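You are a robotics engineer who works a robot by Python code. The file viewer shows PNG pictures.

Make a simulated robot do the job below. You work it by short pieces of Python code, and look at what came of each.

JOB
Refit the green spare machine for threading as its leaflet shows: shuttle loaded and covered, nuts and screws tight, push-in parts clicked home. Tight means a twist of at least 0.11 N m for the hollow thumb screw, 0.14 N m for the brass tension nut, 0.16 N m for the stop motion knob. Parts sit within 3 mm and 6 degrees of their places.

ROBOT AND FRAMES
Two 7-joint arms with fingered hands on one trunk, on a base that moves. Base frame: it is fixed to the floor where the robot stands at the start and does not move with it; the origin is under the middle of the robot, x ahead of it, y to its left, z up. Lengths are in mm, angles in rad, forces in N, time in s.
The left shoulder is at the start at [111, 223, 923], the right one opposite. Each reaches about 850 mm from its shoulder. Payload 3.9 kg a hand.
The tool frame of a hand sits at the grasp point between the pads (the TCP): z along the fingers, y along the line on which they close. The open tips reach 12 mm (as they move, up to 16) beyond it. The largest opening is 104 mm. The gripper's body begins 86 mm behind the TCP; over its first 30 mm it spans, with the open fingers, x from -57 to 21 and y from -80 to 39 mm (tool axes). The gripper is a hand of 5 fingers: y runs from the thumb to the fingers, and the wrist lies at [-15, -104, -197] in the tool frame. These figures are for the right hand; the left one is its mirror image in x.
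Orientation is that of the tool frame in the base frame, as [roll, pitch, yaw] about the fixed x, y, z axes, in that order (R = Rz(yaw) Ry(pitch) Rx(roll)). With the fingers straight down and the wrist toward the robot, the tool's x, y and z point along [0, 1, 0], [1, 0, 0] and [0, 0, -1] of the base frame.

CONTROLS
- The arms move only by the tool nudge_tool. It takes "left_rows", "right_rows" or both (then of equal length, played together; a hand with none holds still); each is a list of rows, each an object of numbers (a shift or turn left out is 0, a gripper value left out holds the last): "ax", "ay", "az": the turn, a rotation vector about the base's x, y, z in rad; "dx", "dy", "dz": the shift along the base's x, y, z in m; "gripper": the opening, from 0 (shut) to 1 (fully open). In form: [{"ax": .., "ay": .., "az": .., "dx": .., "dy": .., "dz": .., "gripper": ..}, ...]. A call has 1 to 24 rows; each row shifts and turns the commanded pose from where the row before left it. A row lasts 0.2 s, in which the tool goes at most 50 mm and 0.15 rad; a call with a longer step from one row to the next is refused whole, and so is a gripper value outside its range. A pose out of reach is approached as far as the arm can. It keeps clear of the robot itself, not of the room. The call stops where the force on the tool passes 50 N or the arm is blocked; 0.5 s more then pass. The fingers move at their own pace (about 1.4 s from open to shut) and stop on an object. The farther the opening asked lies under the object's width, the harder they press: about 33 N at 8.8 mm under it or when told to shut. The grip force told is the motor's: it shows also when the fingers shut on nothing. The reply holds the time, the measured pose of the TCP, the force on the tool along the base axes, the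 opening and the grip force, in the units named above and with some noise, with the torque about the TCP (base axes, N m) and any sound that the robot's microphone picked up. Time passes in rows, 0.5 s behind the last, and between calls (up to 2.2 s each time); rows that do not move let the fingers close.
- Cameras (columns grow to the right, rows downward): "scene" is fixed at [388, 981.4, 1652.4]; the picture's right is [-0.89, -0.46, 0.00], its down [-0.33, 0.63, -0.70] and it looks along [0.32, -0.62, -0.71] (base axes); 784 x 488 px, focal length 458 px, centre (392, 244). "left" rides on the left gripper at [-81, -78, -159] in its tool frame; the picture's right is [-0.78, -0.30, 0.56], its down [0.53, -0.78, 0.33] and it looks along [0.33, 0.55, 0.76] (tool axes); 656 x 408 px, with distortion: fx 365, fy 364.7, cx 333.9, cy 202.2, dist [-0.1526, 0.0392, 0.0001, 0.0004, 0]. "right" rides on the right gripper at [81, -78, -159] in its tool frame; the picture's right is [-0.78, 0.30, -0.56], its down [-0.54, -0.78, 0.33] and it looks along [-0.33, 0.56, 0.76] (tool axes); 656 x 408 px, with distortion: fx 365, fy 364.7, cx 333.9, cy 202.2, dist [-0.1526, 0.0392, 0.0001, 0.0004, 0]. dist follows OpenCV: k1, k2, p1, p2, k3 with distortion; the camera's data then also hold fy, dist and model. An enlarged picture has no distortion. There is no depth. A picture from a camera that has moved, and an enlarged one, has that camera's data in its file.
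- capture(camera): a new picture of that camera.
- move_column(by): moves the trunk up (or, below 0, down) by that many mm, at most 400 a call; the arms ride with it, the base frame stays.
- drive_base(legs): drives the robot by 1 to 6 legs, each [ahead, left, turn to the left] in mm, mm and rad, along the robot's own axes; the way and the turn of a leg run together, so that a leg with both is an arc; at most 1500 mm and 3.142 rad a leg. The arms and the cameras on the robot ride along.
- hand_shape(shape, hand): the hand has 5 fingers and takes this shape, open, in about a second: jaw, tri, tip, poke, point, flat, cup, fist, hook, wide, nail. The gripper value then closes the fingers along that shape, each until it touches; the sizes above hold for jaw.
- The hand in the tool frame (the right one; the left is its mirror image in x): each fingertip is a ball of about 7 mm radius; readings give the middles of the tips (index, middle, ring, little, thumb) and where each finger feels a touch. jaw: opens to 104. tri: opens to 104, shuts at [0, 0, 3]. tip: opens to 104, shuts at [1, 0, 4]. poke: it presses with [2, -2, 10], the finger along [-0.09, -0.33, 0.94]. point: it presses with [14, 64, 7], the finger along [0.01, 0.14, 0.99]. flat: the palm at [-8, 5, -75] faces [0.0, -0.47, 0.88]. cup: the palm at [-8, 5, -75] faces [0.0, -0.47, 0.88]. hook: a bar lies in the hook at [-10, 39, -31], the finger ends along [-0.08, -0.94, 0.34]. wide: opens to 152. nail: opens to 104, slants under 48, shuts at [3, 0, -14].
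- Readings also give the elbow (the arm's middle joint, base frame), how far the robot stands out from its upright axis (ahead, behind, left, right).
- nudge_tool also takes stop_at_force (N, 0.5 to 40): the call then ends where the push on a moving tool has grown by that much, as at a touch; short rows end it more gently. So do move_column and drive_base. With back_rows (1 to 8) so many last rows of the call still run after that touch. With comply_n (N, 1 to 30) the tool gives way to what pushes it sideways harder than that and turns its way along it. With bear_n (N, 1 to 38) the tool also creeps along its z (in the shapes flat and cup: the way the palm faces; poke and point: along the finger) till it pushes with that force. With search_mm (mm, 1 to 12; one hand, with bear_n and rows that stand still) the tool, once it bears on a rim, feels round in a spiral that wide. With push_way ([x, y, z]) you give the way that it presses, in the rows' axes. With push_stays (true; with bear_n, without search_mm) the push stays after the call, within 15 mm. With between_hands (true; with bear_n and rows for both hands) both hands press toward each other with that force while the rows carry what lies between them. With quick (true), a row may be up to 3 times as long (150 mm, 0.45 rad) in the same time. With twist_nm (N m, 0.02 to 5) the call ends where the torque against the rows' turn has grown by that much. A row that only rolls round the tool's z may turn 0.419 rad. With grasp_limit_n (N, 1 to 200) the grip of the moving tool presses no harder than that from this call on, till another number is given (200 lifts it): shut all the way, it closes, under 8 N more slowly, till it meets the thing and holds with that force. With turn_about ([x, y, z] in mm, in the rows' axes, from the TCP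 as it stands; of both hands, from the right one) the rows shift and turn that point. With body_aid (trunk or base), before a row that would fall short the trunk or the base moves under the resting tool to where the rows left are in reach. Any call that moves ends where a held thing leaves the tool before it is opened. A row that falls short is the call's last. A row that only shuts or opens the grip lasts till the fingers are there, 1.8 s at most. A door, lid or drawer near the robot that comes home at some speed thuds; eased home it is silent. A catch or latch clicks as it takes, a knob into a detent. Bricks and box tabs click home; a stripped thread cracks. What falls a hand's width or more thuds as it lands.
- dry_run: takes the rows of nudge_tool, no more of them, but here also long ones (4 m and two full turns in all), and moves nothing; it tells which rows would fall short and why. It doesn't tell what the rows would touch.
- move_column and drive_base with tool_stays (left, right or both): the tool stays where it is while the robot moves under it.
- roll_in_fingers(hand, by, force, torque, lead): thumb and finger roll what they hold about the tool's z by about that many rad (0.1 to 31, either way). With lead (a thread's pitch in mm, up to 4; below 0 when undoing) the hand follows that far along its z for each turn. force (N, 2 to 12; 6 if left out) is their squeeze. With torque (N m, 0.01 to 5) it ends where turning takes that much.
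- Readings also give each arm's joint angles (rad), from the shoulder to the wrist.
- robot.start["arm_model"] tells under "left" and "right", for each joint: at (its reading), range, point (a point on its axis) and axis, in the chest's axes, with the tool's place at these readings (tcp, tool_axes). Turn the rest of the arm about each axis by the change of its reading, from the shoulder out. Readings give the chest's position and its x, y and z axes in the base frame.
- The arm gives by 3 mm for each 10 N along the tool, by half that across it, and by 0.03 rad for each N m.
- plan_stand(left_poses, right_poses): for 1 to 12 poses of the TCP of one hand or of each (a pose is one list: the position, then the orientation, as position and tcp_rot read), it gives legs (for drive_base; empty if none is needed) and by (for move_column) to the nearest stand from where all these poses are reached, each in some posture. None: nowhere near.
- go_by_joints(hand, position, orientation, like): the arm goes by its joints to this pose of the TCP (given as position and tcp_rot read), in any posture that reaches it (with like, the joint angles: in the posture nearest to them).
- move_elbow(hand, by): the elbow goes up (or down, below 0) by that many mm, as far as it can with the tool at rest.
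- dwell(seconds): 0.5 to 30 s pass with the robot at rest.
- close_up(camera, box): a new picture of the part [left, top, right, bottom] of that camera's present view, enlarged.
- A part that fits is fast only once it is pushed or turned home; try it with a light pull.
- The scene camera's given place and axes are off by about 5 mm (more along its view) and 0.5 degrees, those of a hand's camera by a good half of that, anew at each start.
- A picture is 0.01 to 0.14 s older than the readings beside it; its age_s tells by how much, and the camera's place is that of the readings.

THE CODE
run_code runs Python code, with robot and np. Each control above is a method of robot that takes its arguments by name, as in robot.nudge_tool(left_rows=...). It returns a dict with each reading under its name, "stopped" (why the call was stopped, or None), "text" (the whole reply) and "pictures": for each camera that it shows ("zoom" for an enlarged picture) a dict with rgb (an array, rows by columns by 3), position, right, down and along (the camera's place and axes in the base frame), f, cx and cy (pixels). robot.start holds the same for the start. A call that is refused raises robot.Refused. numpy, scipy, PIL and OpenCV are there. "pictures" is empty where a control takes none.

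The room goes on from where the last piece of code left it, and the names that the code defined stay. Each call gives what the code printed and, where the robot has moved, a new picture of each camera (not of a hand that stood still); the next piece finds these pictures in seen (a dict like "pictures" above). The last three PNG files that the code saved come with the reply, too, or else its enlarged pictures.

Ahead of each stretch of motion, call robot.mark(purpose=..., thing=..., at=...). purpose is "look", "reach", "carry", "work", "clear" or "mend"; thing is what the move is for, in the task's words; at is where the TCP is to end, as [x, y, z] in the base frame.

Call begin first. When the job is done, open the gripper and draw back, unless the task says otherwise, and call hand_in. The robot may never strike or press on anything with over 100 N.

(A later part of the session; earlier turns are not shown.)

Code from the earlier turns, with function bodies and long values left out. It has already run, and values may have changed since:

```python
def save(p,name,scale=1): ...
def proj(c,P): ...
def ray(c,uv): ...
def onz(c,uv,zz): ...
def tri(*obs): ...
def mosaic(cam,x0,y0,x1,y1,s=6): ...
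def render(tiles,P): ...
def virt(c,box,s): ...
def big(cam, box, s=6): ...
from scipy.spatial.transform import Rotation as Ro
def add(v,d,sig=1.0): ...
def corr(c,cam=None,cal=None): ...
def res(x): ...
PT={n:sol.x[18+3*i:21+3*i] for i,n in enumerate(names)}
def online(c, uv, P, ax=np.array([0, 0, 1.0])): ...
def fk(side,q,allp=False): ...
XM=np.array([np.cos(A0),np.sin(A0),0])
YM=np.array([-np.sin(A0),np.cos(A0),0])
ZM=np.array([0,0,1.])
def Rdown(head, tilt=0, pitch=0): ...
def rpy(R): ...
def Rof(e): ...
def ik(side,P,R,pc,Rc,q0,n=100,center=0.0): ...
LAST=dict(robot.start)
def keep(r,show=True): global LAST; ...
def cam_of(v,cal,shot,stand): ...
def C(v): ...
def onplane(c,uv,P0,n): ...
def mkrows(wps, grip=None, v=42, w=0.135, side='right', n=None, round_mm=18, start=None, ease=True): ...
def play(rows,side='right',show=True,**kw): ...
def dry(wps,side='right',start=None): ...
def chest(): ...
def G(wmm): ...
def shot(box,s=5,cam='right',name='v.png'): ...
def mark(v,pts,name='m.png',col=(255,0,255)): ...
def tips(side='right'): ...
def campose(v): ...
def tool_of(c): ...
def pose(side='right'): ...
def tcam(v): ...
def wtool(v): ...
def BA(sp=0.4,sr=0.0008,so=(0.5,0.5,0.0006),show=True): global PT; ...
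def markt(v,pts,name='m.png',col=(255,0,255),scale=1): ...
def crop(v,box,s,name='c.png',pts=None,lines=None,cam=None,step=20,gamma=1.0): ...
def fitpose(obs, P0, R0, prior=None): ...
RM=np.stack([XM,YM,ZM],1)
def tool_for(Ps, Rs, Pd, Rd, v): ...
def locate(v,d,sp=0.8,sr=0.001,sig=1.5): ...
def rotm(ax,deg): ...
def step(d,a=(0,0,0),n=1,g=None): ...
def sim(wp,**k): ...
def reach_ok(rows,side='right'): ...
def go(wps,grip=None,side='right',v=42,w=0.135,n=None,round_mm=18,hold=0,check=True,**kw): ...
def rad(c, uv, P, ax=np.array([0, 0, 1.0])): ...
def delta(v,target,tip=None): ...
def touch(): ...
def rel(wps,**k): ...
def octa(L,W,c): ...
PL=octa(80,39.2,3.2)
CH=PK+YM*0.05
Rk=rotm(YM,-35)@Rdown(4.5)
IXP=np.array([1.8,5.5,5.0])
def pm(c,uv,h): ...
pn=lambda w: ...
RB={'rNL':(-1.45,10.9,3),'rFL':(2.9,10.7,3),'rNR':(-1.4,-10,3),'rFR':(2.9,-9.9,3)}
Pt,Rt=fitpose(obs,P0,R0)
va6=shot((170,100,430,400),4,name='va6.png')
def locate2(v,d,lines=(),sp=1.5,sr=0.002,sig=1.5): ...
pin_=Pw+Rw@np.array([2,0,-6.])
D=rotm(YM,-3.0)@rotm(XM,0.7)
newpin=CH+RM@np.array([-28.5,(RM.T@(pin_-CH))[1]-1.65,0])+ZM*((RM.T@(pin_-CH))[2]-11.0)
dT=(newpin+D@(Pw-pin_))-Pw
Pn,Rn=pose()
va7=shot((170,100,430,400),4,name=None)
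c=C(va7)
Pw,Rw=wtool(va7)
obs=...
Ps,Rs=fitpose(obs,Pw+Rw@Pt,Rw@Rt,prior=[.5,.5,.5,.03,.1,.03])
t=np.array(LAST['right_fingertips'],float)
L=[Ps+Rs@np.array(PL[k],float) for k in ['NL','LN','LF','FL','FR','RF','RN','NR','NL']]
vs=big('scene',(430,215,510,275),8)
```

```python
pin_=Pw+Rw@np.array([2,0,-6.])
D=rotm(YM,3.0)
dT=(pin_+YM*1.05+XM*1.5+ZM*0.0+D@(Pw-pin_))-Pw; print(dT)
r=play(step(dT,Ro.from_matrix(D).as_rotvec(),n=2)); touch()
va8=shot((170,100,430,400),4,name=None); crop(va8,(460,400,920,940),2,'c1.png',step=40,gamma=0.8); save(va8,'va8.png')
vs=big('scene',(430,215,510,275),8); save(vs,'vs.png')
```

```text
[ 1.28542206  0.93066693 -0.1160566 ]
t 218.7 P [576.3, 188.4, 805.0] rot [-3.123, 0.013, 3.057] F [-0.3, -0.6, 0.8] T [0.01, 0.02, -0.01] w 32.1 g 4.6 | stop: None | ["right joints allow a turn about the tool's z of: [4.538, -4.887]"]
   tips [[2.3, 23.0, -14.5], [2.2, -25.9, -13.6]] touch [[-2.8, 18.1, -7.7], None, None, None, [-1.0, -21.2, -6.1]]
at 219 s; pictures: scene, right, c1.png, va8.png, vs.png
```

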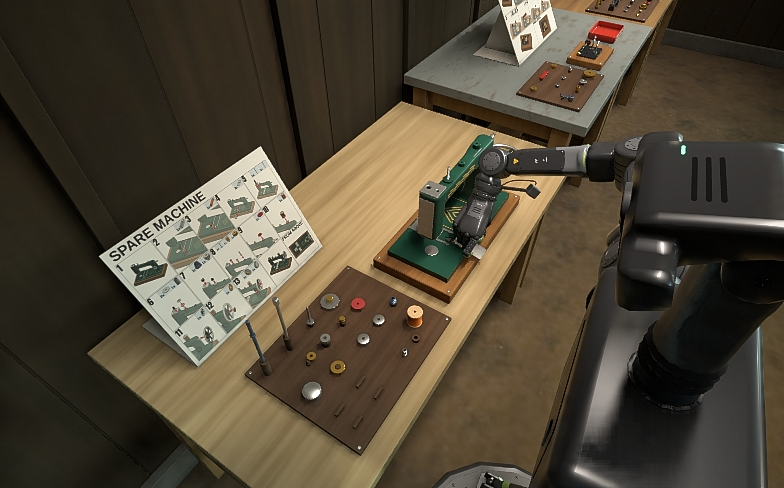

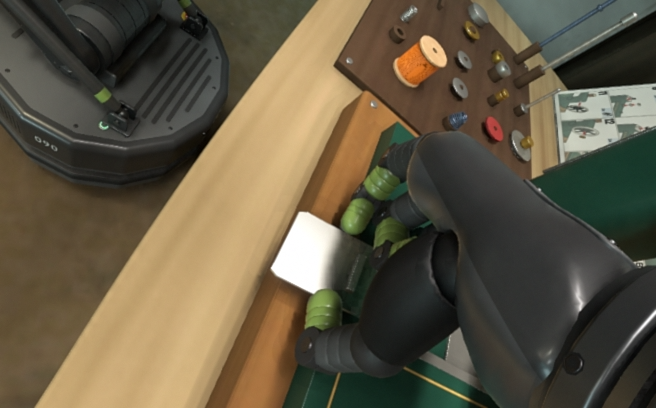

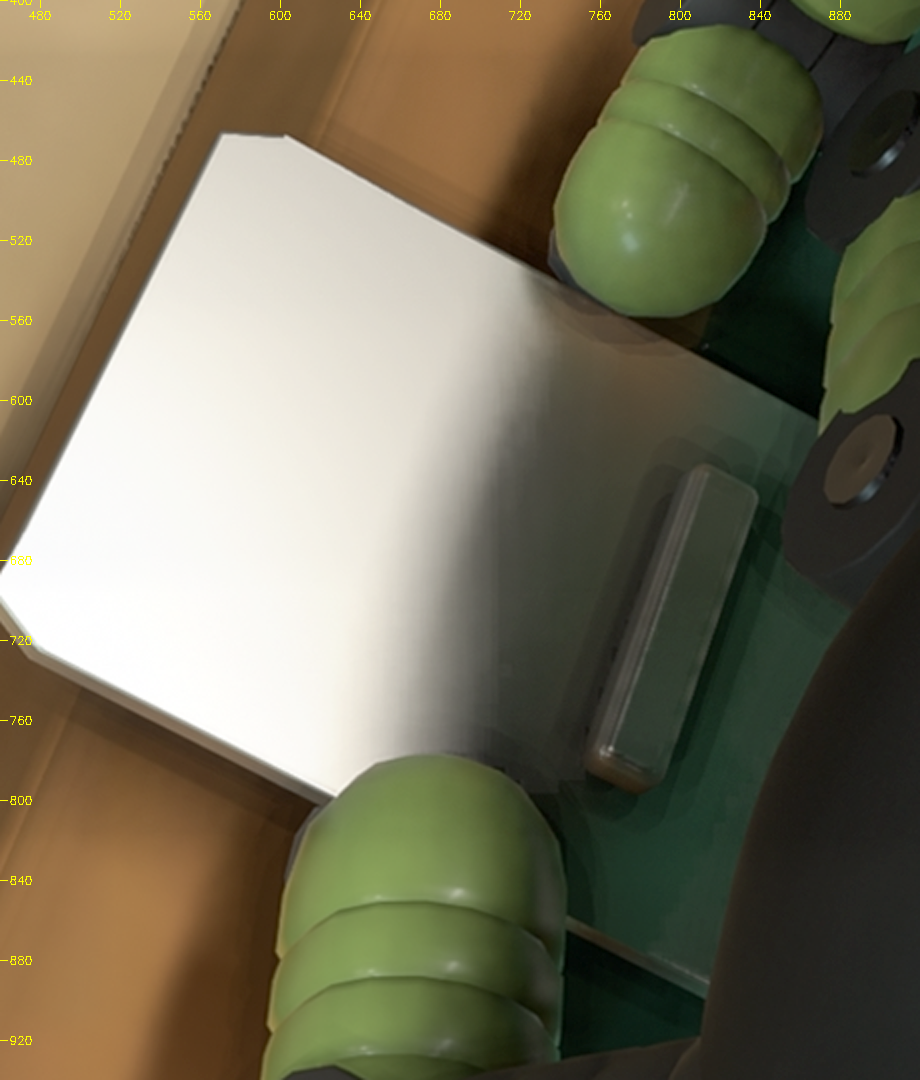

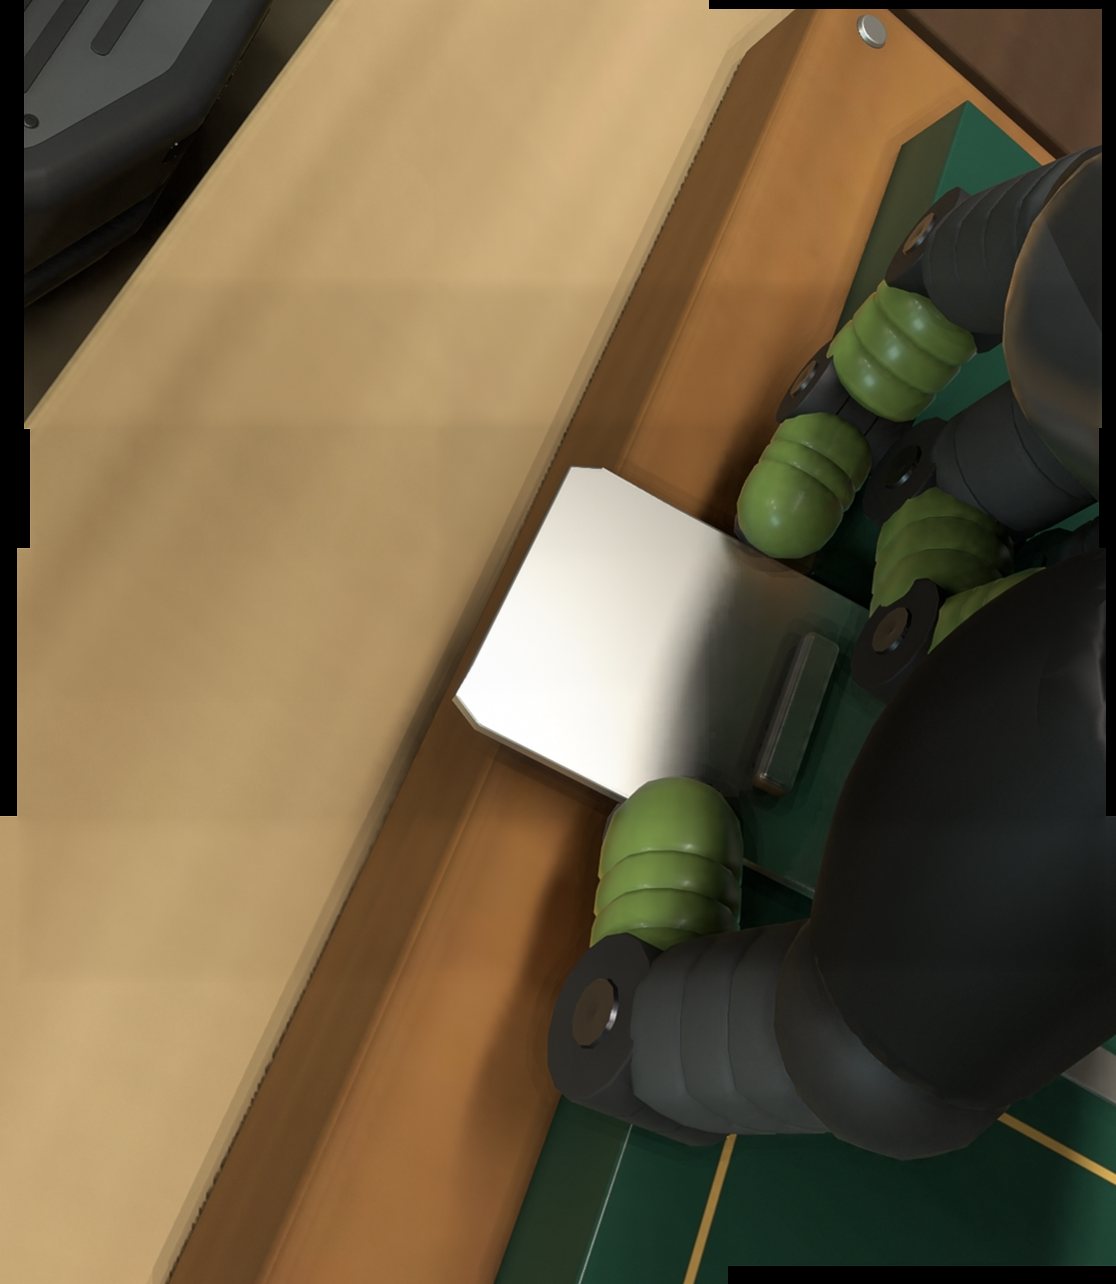

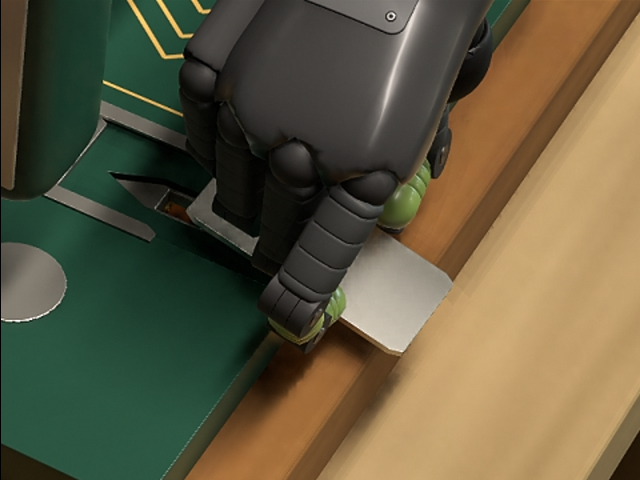

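```python
locate2(va8,{'bfl':(967,101),'sfl':(873,30)},[('gfl','gfr',[(731,1136),(689,1281)]),('gfl','gbl',[(1003,1118),(1114,1180)]),('bfl','bfr',[(632,1126),(580,1282)])])
c=C(va8); Pw,Rw=wtool(va8)
obs=[(c,PL['NL'],(571,467),1),(c,PL['LN'],(603,468),1),(c,PL['NR'],(455,695),1),(c,PL['RN'],(478,723),1),
     (c,RB['rNL'],(812,633),2),(c,RB['rFL'],(838,645),2),(c,RB['rNR'],(762,775),2),(c,RB['rFR'],(790,786),2)]
Ps,Rs=fitpose(obs,Pw+Rw@Pt,Rw@Rt,prior=[2,2,2,.1,.3,.1])
print('plate in channel',(RM.T@(Ps-CH)).round(1),'rot',np.degrees(Ro.from_matrix(RM.T@Rs).as_rotvec()).round(2))
print('tool frame',(Rw.T@(Ps-Pw)).round(1))
for k in ['LF','RF','LN','RN']: print(k,(RM.T@(Ps+Rs@np.array(PL[k],float)-CH)).round(1))
for a in (-2,-12.5): print(a,[(RM.T@(Ps+Rs@np.array([a,y,0])-CH)).round(1) for y in (19.6,-19.6)])
t=np.array(LAST['right_fingertips'],float)
for i in (0,4): print((RM.T@(Pw+Rw@t[i]-CH)).round(1))
print('tool',(RM.T@(Pw-CH)).round(1),'before',(RM.T@(wtool(va7)[0]-CH)).round(1))
L=[Ps+Rs@np.array(PL[k],float) for k in ['NL','LN','LF','FL','FR','RF','RN','NR','NL']]
crop(va8,(440,400,920,940),2,'c1.png',step=40,gamma=0.5,lines=[L,[PT['clt'],PT['clt']+XM*50],[PT['crt'],PT['crt']+XM*50]])
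crop(vs,(100,120,520,400),2.5,'c2.png',step=40,lines=[L])
```

```text
shot [ 0.5419  0.0859  2.0588 -0.0003  0.0003  0.0003] res px [ 1.1  0.5 -0.7  0.2 -0.2 -0.6 -0.   0.6 -0.1  0.5]
res [-0.2 -0.5 -0.2  0.5  0.6 -0.4 -0.2  0.6 -0.  -0.8  0.9  1.2 -0.9 -1.2  0.   0.5 -0.  -0.3  0.3  0.  -0.9 -0.3]
plate in channel [-14.8  -0.4   3.6] rot [  2.33 -15.37  -1.35]
tool frame [-10.5   0.1  -7. ]
LF [20.2 18.2 13.9]
RF [ 19.5 -21.   12.2]
LN [-49.2  20.2  -5.1]
RN [-49.9 -18.9  -6.8]
-2 [array([-16.4,  19.2,   3.9]), array([-17.1, -19.9,   2.2])]
-12.5 [array([-26.5,  19.5,   1.1]), array([-27.2, -19.6,  -0.6])]
[-28.   22.5  10.4]
[-27.4 -26.4  10.5]
tool [-25.3  -0.7  -3.6] before [-26.   -2.4  -3.5]
at 219 s; pictures: c1.png, c2.png
```

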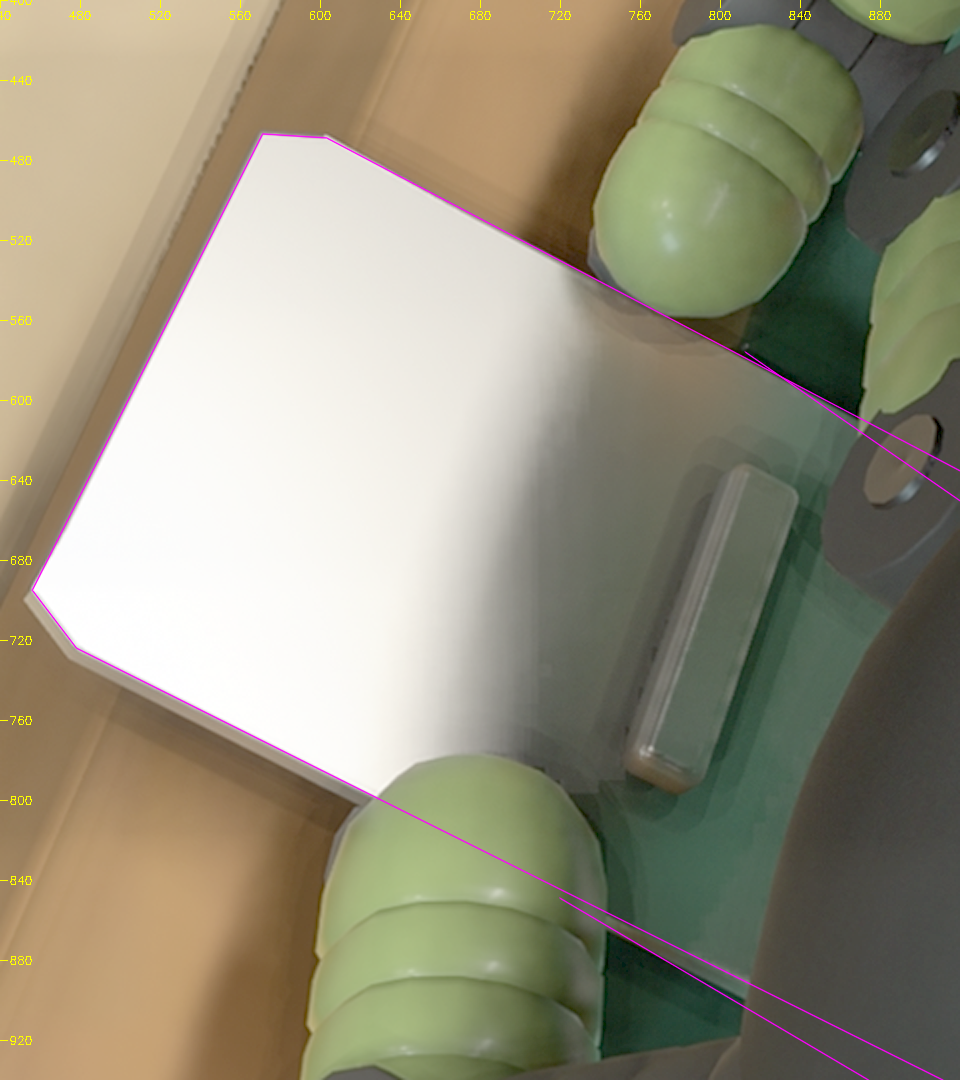

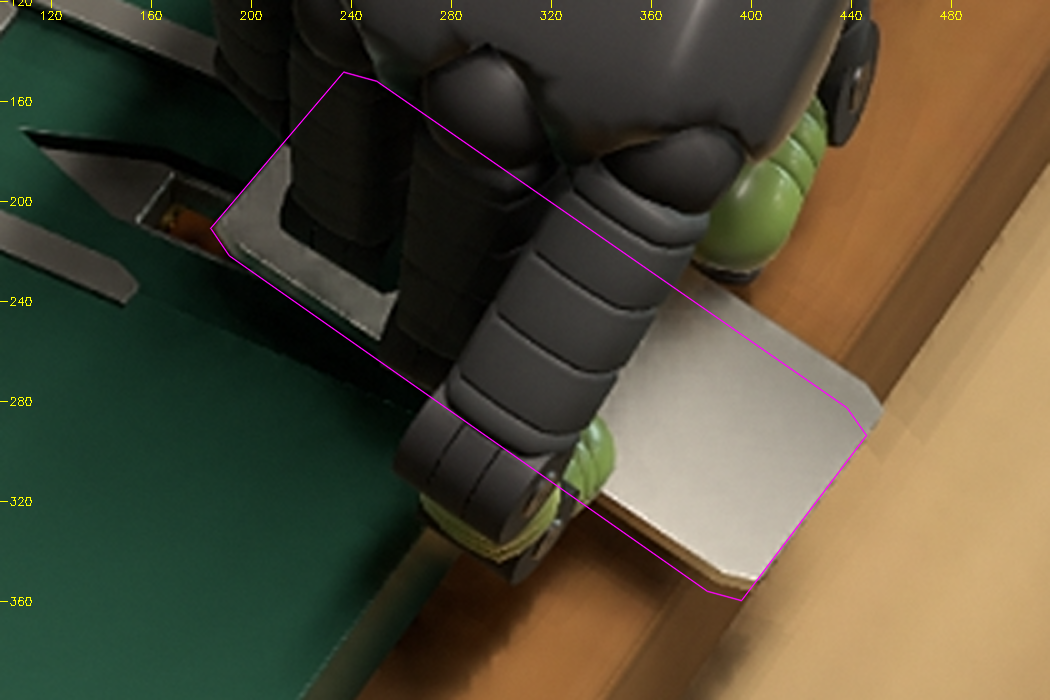

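```python
robot.mark(purpose='mend',thing='second slide plate',at=[580,187,808])
r=play(step(XM*4.0+ZM*3.0,ZM*np.radians(1.3),n=3)); touch()
va9=shot((170,100,430,400),4,name=None); crop(va9,(440,400,920,940),2,'c1.png',step=40,gamma=0.8); save(va9,'va9.png')
vs=big('scene',(430,215,510,275),8); save(vs,'vs.png')
```

```text
t 220.0 P [579.4, 188.9, 807.7] rot [-3.121, 0.013, 3.082] F [-0.1, -0.2, -0.4] T [-0.03, -0.01, -0.02] w 32.0 g 5.4 | stop: None | ["right joints allow a turn about the tool's z of: [4.712, -4.712]"]
   tips [[2.0, 21.8, -14.4], [2.2, -25.9, -13.6]] touch [[-3.6, 18.3, -8.2], None, None, None, [-1.5, -20.7, -6.3]]
at 220 s; pictures: scene, right, c1.png, va9.png, vs.png
```

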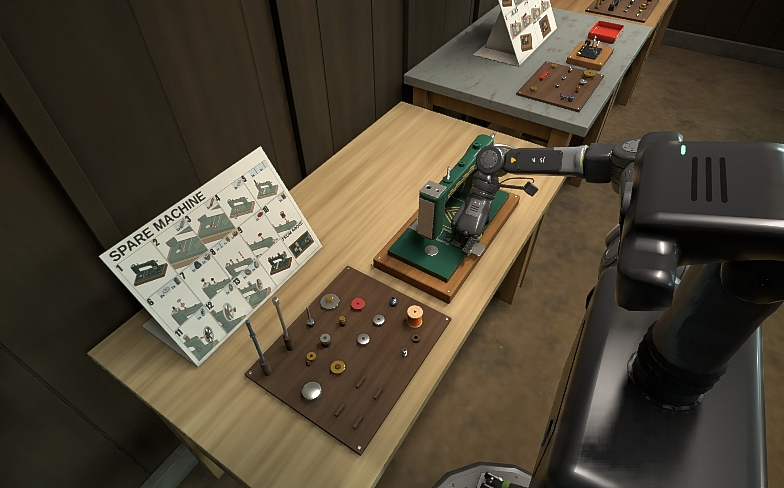

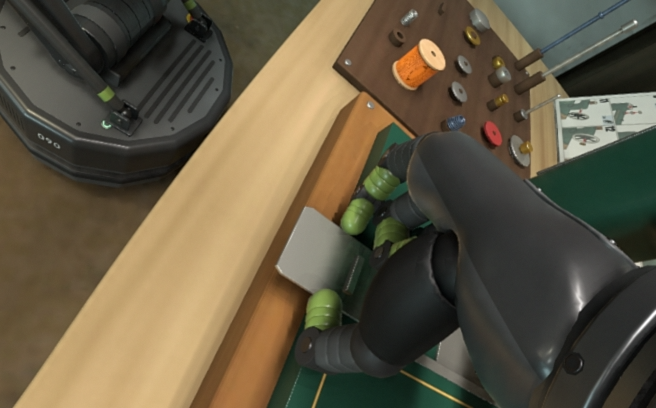

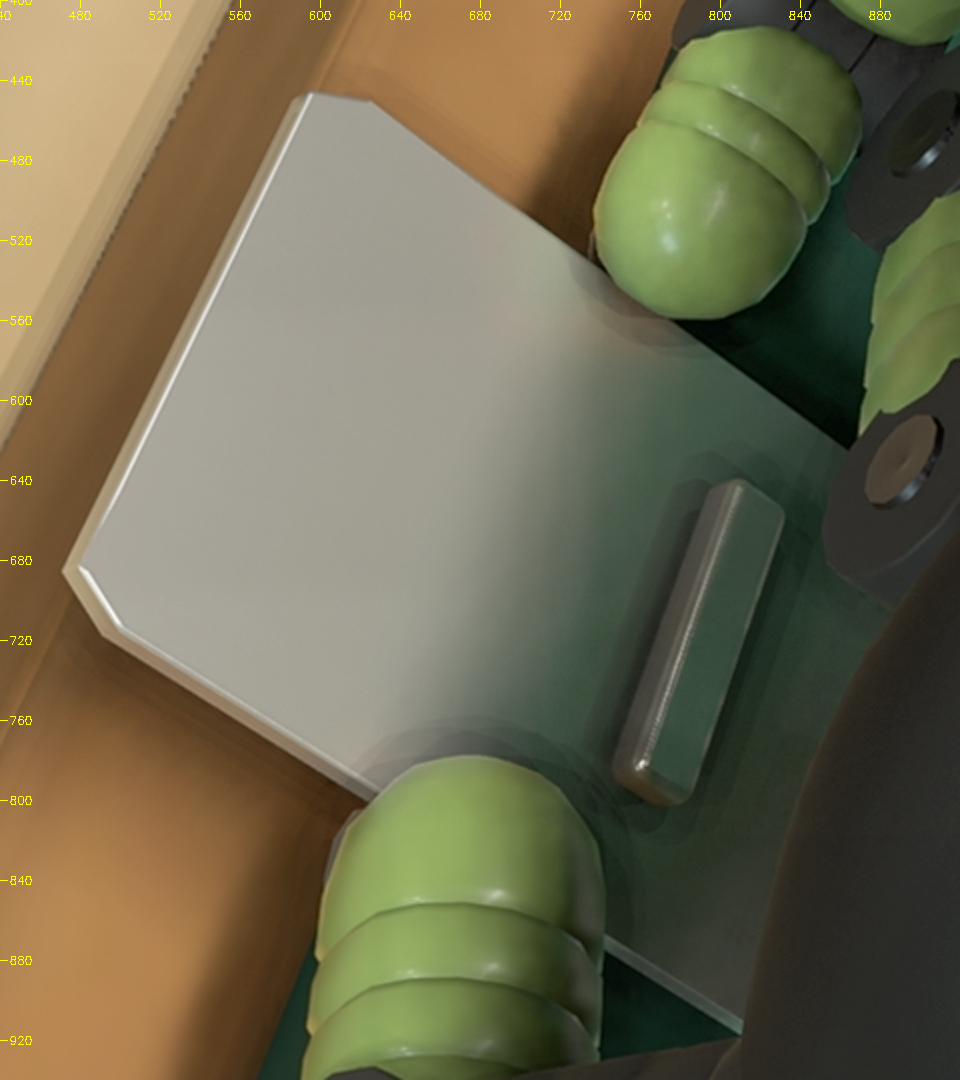

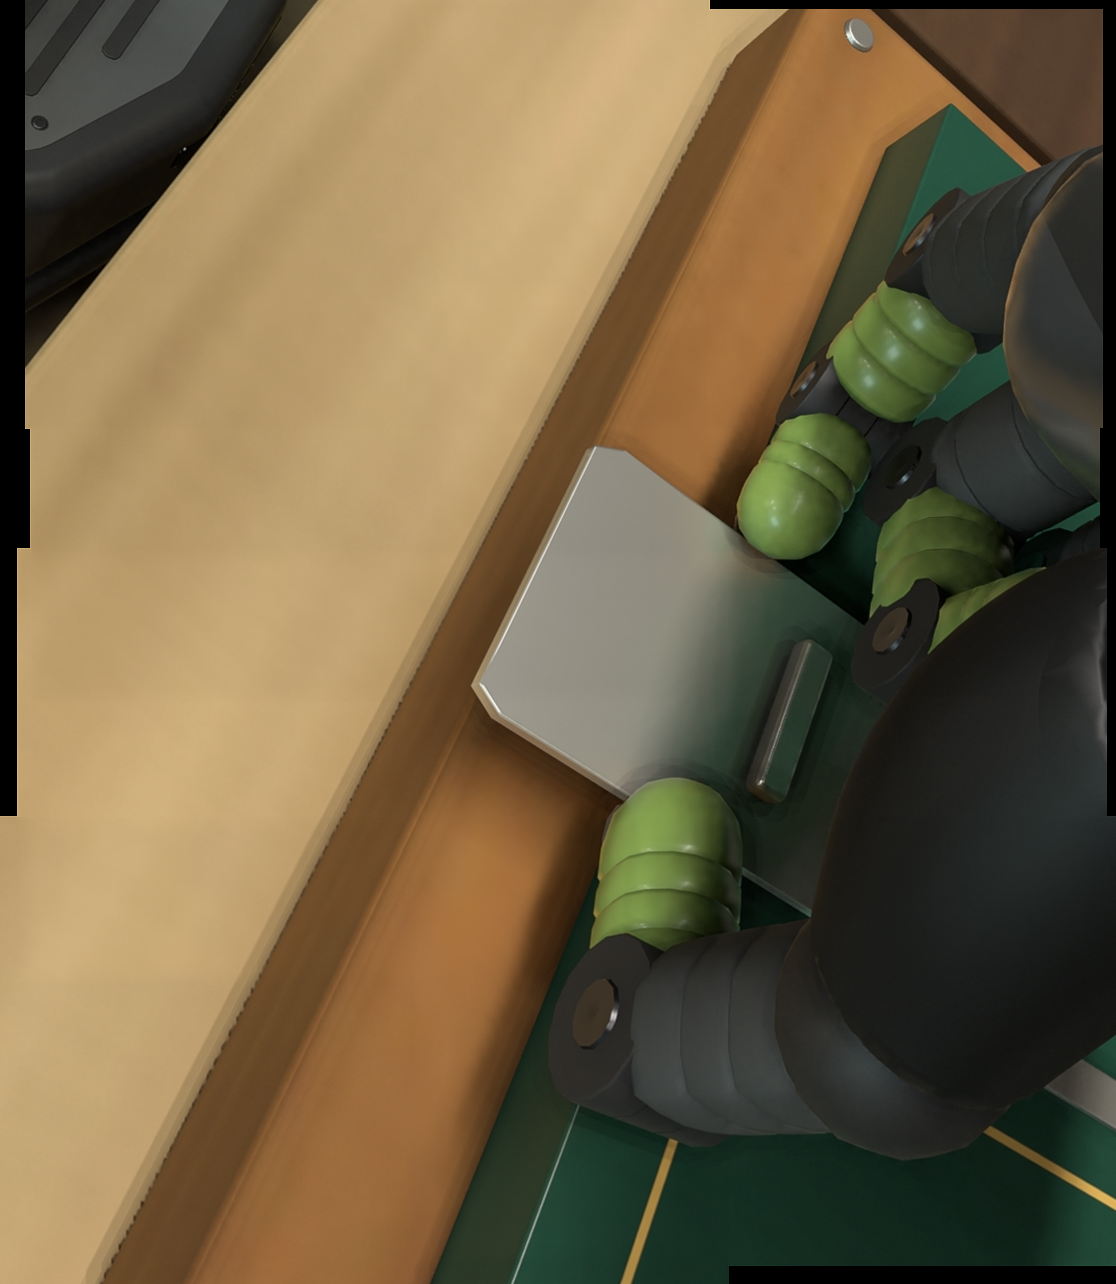

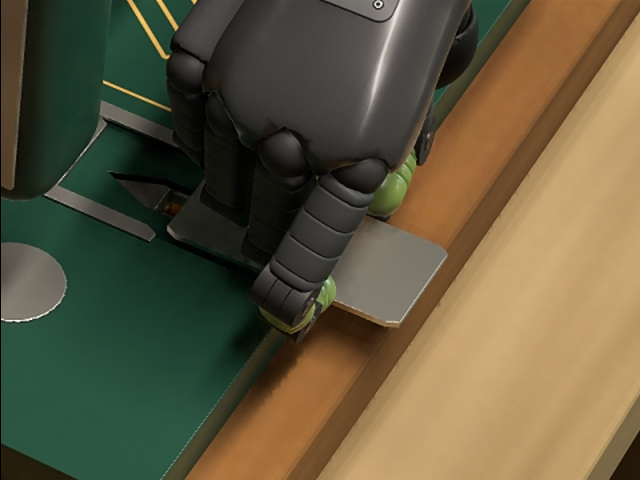

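```python
locate2(va9,{'bfl':(950,104),'sfl':(860,34)},[('gfl','gfr',[(672,1142),(626,1281)]),('gfl','gbl',[(988,1131),(1114,1204)]),('bfl','bfr',[(579,1106),(513,1282)])])
c=C(va9); Pw,Rw=wtool(va9)
obs=[(c,PL['NL'],(595,446),1),(c,PL['LN'],(626,451),1),(c,PL['NR'],(480,683),1),(c,PL['RN'],(501,714),1),
     (c,RB['rNL'],(808,640),2),(c,RB['rFL'],(831,656),2),(c,RB['rNR'],(760,783),2),(c,RB['rFR'],(786,797),2)]
Ps,Rs=fitpose(obs,Pw+Rw@Pt,Rw@Rt,prior=[2,2,2,.1,.3,.1])
print('plate in channel',(RM.T@(Ps-CH)).round(1),'rot',np.degrees(Ro.from_matrix(RM.T@Rs).as_rotvec()).round(2))
for k in ['LF','RF','LN','RN']: print(k,(RM.T@(Ps+Rs@np.array(PL[k],float)-CH)).round(1))
t=np.array(LAST['right_fingertips'],float)
for i in (0,4): print((RM.T@(Pw+Rw@t[i]-CH)).round(1))
```

```text
shot [ 0.8439 -0.5628  2.5247 -0.0003  0.0005  0.0004] res px [ 1.1  0.6 -0.8  0.3  0.  -0.4  0.7  0.  -0.3  0.1]
res [ 0.6 -0.3 -1.   0.   0.5 -0.5 -0.3  0.8  0.7  0.1  0.5  1.  -0.1 -1.  -0.6 -0.2 -0.  -0.6 -0.5  0.1  0.1 -0.2]
plate in channel [-10.2  -0.7   4.4] rot [1.44 1.55 0.6 ]
LF [25.5 19.3  3.9]
RF [ 25.9 -19.9   3. ]
LN [-46.4  18.5   5.9]
RN [-46.  -20.7   4.9]
[-23.7  21.3  12.9]
[-22.1 -26.4  12.9]
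at 220 s; pictures: none, as the robot has not moved
```

```python
robot.mark(purpose='carry',thing='second slide plate',at=[580,189,806])
r=play(step(YM*0.3+ZM*-1.5+XM*0.5,n=1)+[{}]+[{'gripper':G(46)}]+[{}]); touch()
robot.mark(purpose='clear',thing='second slide plate',at=[578,189,824])
r=play(step(ZM*18-XM*2,n=2)); touch()
vb1=shot((170,100,430,400),4,name='vb1.png')
vs=big('scene',(430,215,510,275),8); save(vs,'vs.png')
```

```text
t 221.7 P [579.5, 188.2, 805.2] rot [-3.121, 0.013, 3.082] F [0.2, 0.7, 1.1] T [0.01, 0.02, 0.03] w 44.0 g 0.0 | stop: None | ["right joints allow a turn about the tool's z of: [4.538, -4.712]"]
   tips [[0.4, 30.2, -13.8], [1.1, -31.3, -14.0]] touch None
t 222.7 P [579.2, 187.8, 823.4] rot [-3.121, 0.013, 3.084] F [0.1, 0.1, -0.8] T [0.01, 0.01, -0.02] w 44.4 g 0.2 | stop: None | ["right joints allow a turn about the tool's z of: [4.538, -4.712]"]
   tips [[0.4, 30.2, -13.8], [1.1, -31.3, -14.0]] touch None
at 223 s; pictures: scene, right, vb1.png, vs.png
```

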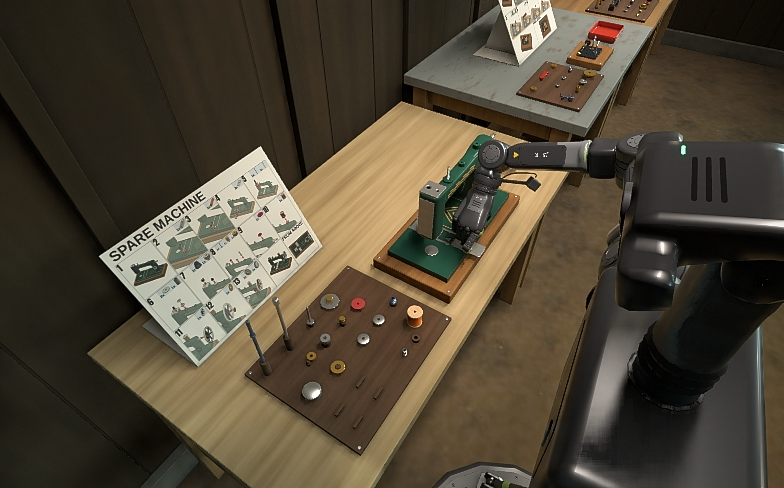

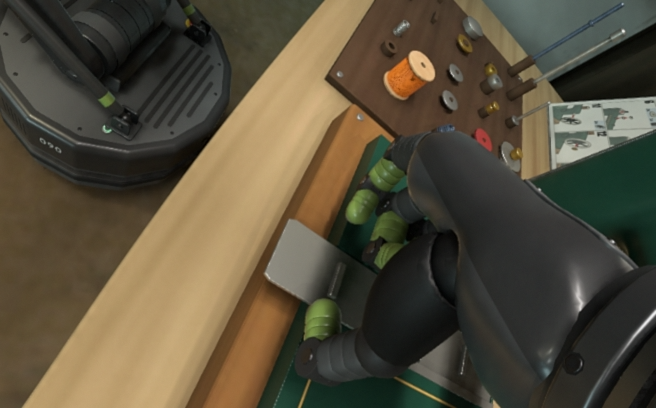

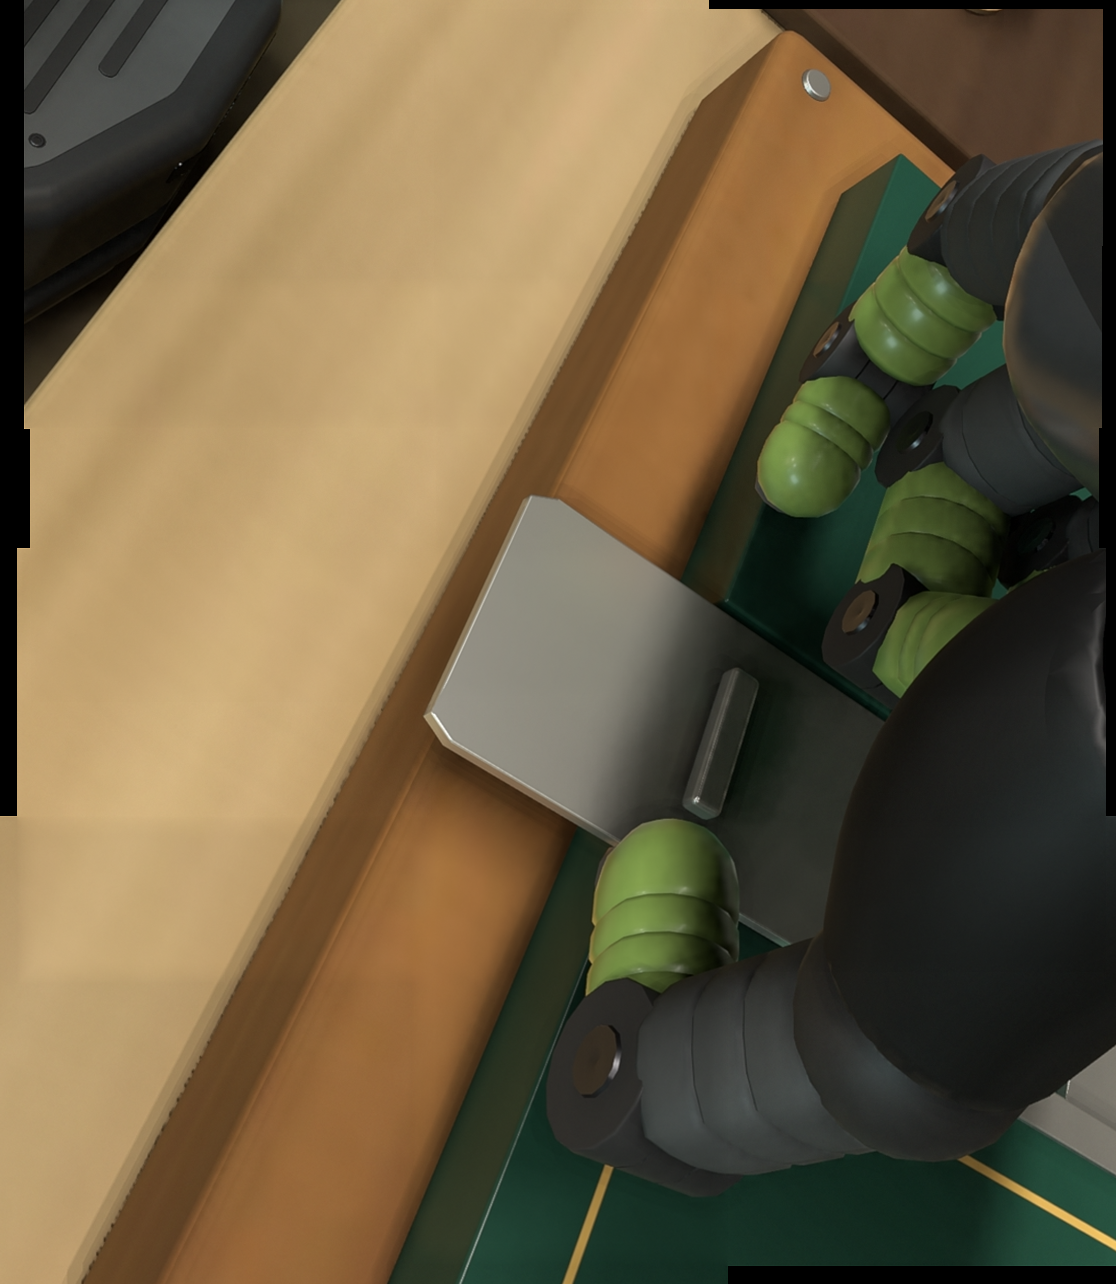

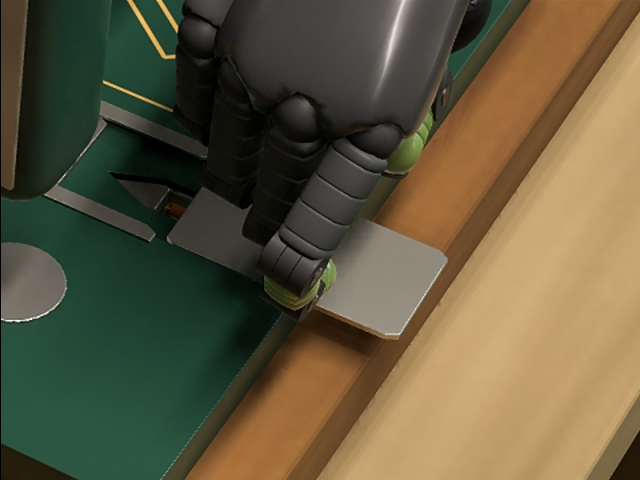

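```python
locate2(vb1,{'bfl':(901,155),'sfl':(818,84),'clt':(725,599)},[('gfl','gfr',[(608,1168),(567,1281)]),('gfl','gbl',[(962,1160),(1114,1246)]),('bfl','bfr',[(540,1090),(461,1282)])])
c=C(vb1); Pw,Rw=wtool(vb1)
obs=[(c,PL['NL'],(531,496),1),(c,PL['LN'],(559,500),1),(c,PL['NR'],(431,712),1),(c,PL['RN'],(451,740),1),
     (c,RB['rNL'],(736,668),2),(c,RB['rFL'],(758,681),2),(c,RB['rNR'],(696,800),2),(c,RB['rFR'],(719,811),2)]
Ps,Rs=fitpose(obs,CH+XM*-10+ZM*2.5,RM,prior=[3,3,3,.1,.1,.1])
print('plate in channel',(RM.T@(Ps-CH)).round(1),'rot',np.degrees(Ro.from_matrix(RM.T@Rs).as_rotvec()).round(2))
for k in ['LF','RF','LN','RN']: print(k,(RM.T@(Ps+Rs@np.array(PL[k],float)-CH)).round(1))
P2=CH+XM*-10+ZM*2.5-YM*0.3
L=[P2+RM@np.array(PL[k],float) for k in ['NL','LN','LF','FL','FR','RF','RN','NR','NL']]
crop(vb1,(400,460,920,980),2,'c1.png',step=40,gamma=0.6,lines=[L])
print(IXP,rpy(Rk))
```

```text
shot [ 0.7242 -0.1445  1.6836  0.0007  0.0007 -0.0006] res px [ 0.6 -0.4 -0.9 -0.2  1.6  2.8 -0.1  0.6  1.5  0.6 -3.   0.3]
res [ 0.1 -0.3 -0.4 -0.   0.2 -0.4 -0.1  0.7  0.4 -0.1  0.4  1.4 -0.5 -1.4  0.   0.1 -0.2  0.2 -0.5 -0.6  0.   0.1]
plate in channel [-10.6   0.6   1.1] rot [-3.46 -0.16  0.81]
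LF [25.1 20.7  0. ]
RF [ 25.7 -18.4   2.4]
LN [-46.9  19.7  -0.1]
RN [-46.3 -19.5   2.2]
[1.8 5.5 5. ] [2.53792996 0.09996408 1.61818951]
at 223 s; pictures: c1.png
```

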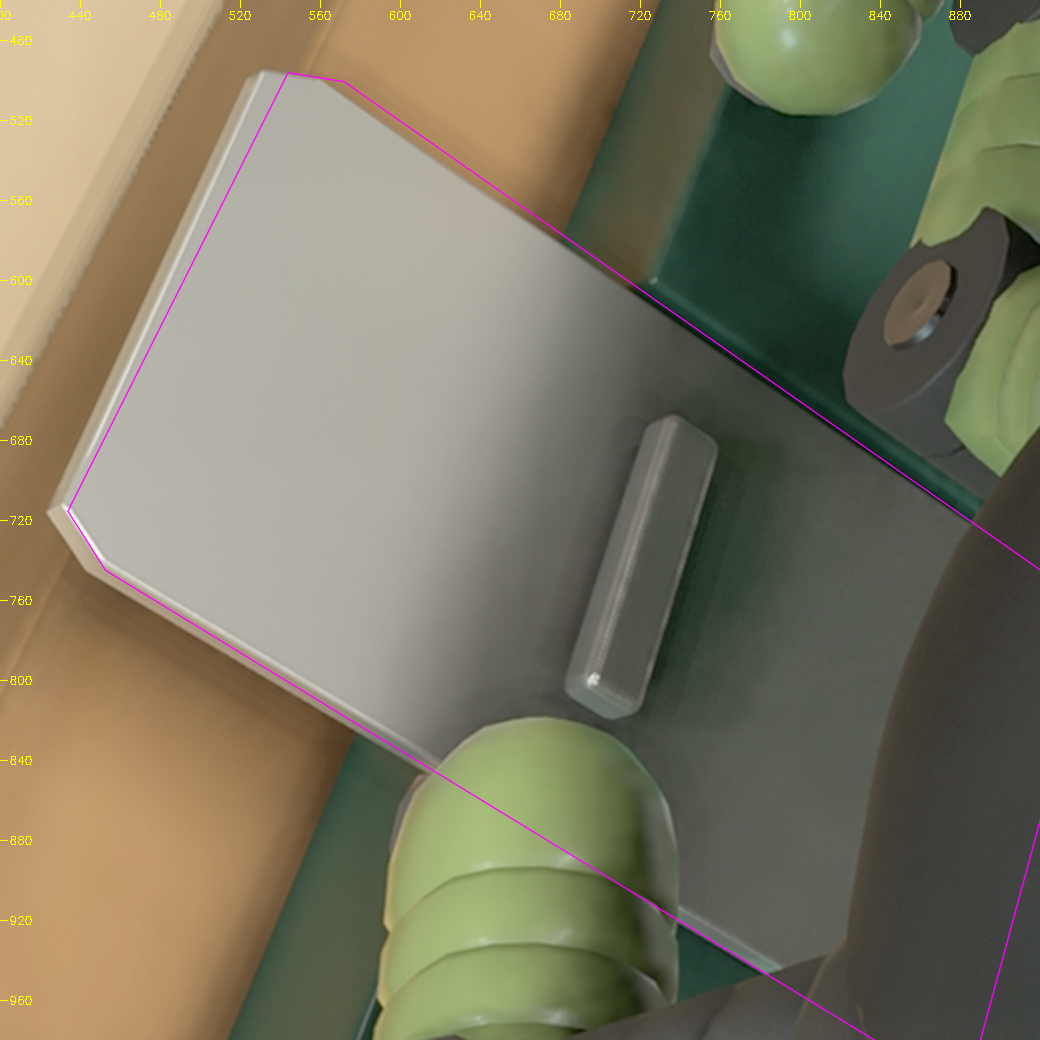

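```python
t=np.array(LAST['right_fingertips'],float)
th=RM.T@(Pw+Rw@t[4]-CH); print(th.round(1))
robot.mark(purpose='mend',thing='second slide plate',at=[579,194,805])
dz=10.3-th[2]
r=play(step(ZM*dz+YM*(-28.5-th[1])+XM*(-22.5-th[0]),n=2)+step(YM*4.2,n=3)); touch()
vb2=shot((170,100,430,400),4,name=None); crop(vb2,(400,400,920,980),2,'c1.png',step=40,gamma=0.7)
vs=big('scene',(430,215,510,275),8); save(vs,'vs.png')
```

```text
[-23.3 -31.3  29.2]
t 224.0 P [579.5, 195.1, 805.5] rot [-3.121, 0.013, 3.082] F [-0.3, -0.1, 0.7] T [0.0, 0.01, 0.01] w 44.4 g 0.1 | stop: None | ["right joints allow a turn about the tool's z of: [4.538, -4.887]"]
   tips [[0.4, 30.2, -13.8], [1.1, -31.3, -14.0]] touch None
at 224 s; pictures: scene, right, c1.png, vs.png
```

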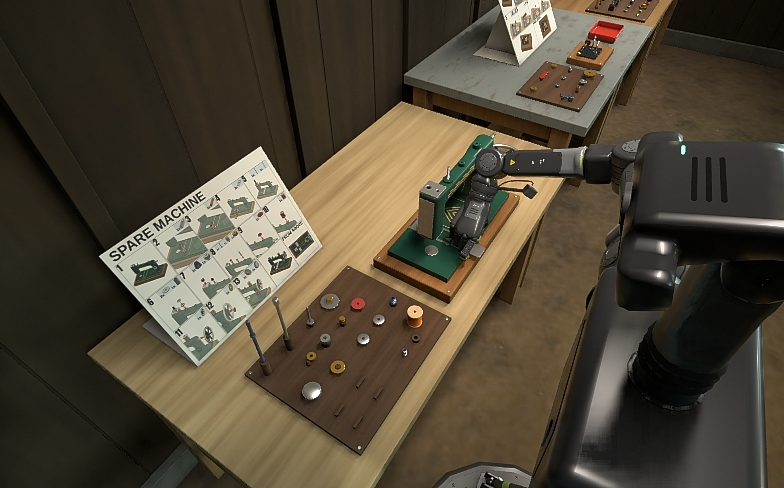

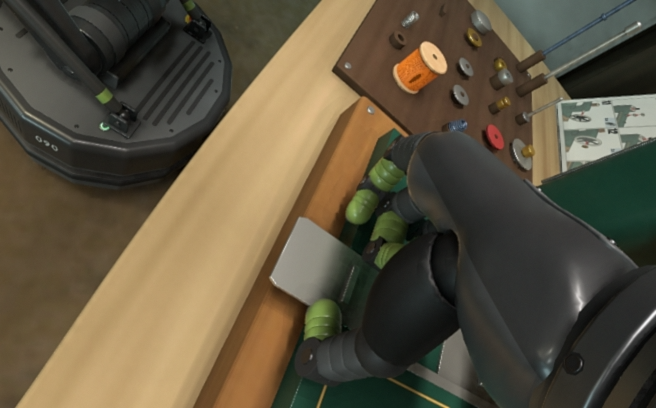

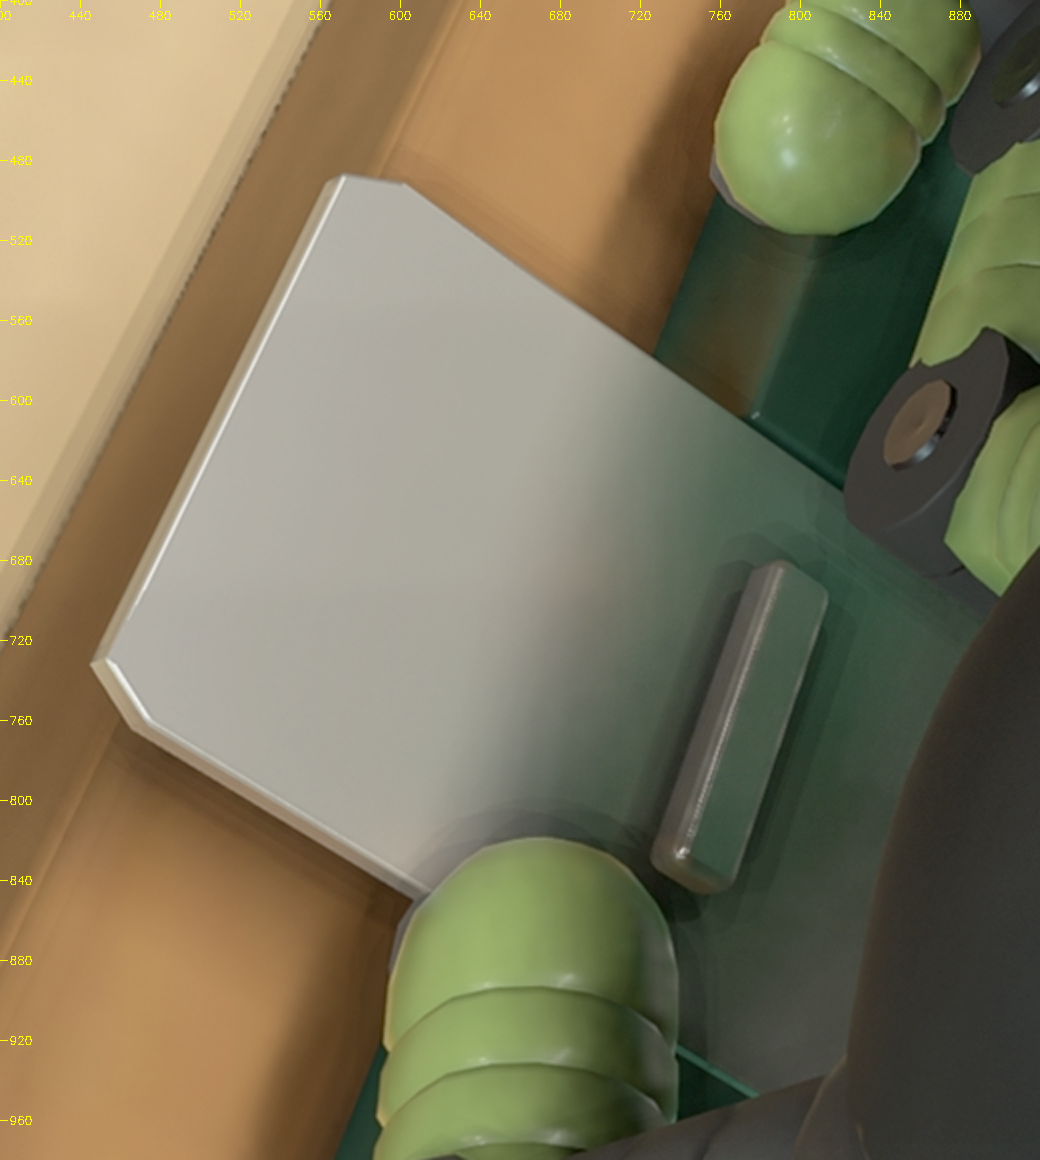

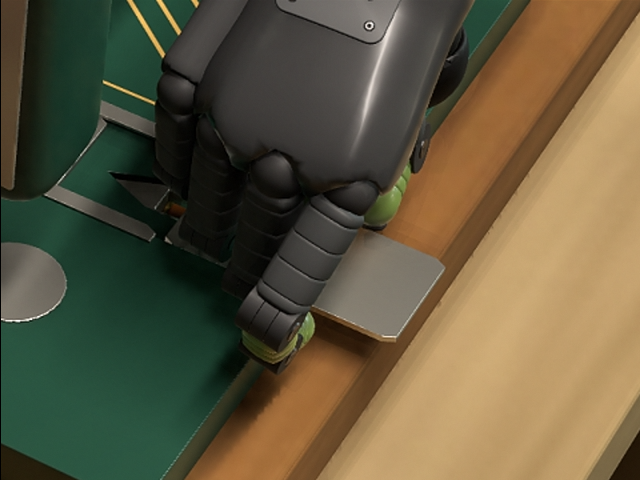

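```python
robot.mark(purpose='reach',thing='second slide plate',at=[570,188,838])
Rk=rotm(YM,-33)@Rdown(4.5)
Pk0=CH+XM*(-28)+ZM*27-Rk@IXP; print(Pk0)
P,R=pose()
r=go([(P+[-2,-2,22],None),(Pk0,Rk)],v=30,w=0.145)
r=keep(robot.hand_shape(shape='poke',hand='right')); touch()
vb3=shot((170,60,480,400),3,name='vb3.png')
```

```text
[565.4474973  187.28545129 837.36410153]
t 227.7 P [568.2, 186.7, 837.6] rot [2.569, 0.095, 1.618] F [0.3, -0.4, -0.1] T [-0.01, 0.01, 0.02] w 44.4 g 0.2 | stop: None | ["right joints allow a turn about the tool's z of: [1.047, 0.0]"]
  err [ 1.1 -0.1 -0.8] [ 0.003 -0.002 -0.002] q [1.585, 1.988, -2.325, 2.086, 1.752, 0.382, -0.609] elb [146.6, 133.9, 1144.2]
t 229.3 P [566.0, 187.6, 838.5] rot [2.569, 0.092, 1.618] F [-0.6, -0.3, -0.3] T [-0.01, 0.0, 0.01] w 0.0 g 0.0 | stop: None | []
   tips [[2.2, 5.8, 4.9], [10.4, 0.2, -38.6]] touch None
at 229 s; pictures: scene, right, vb3.png
```

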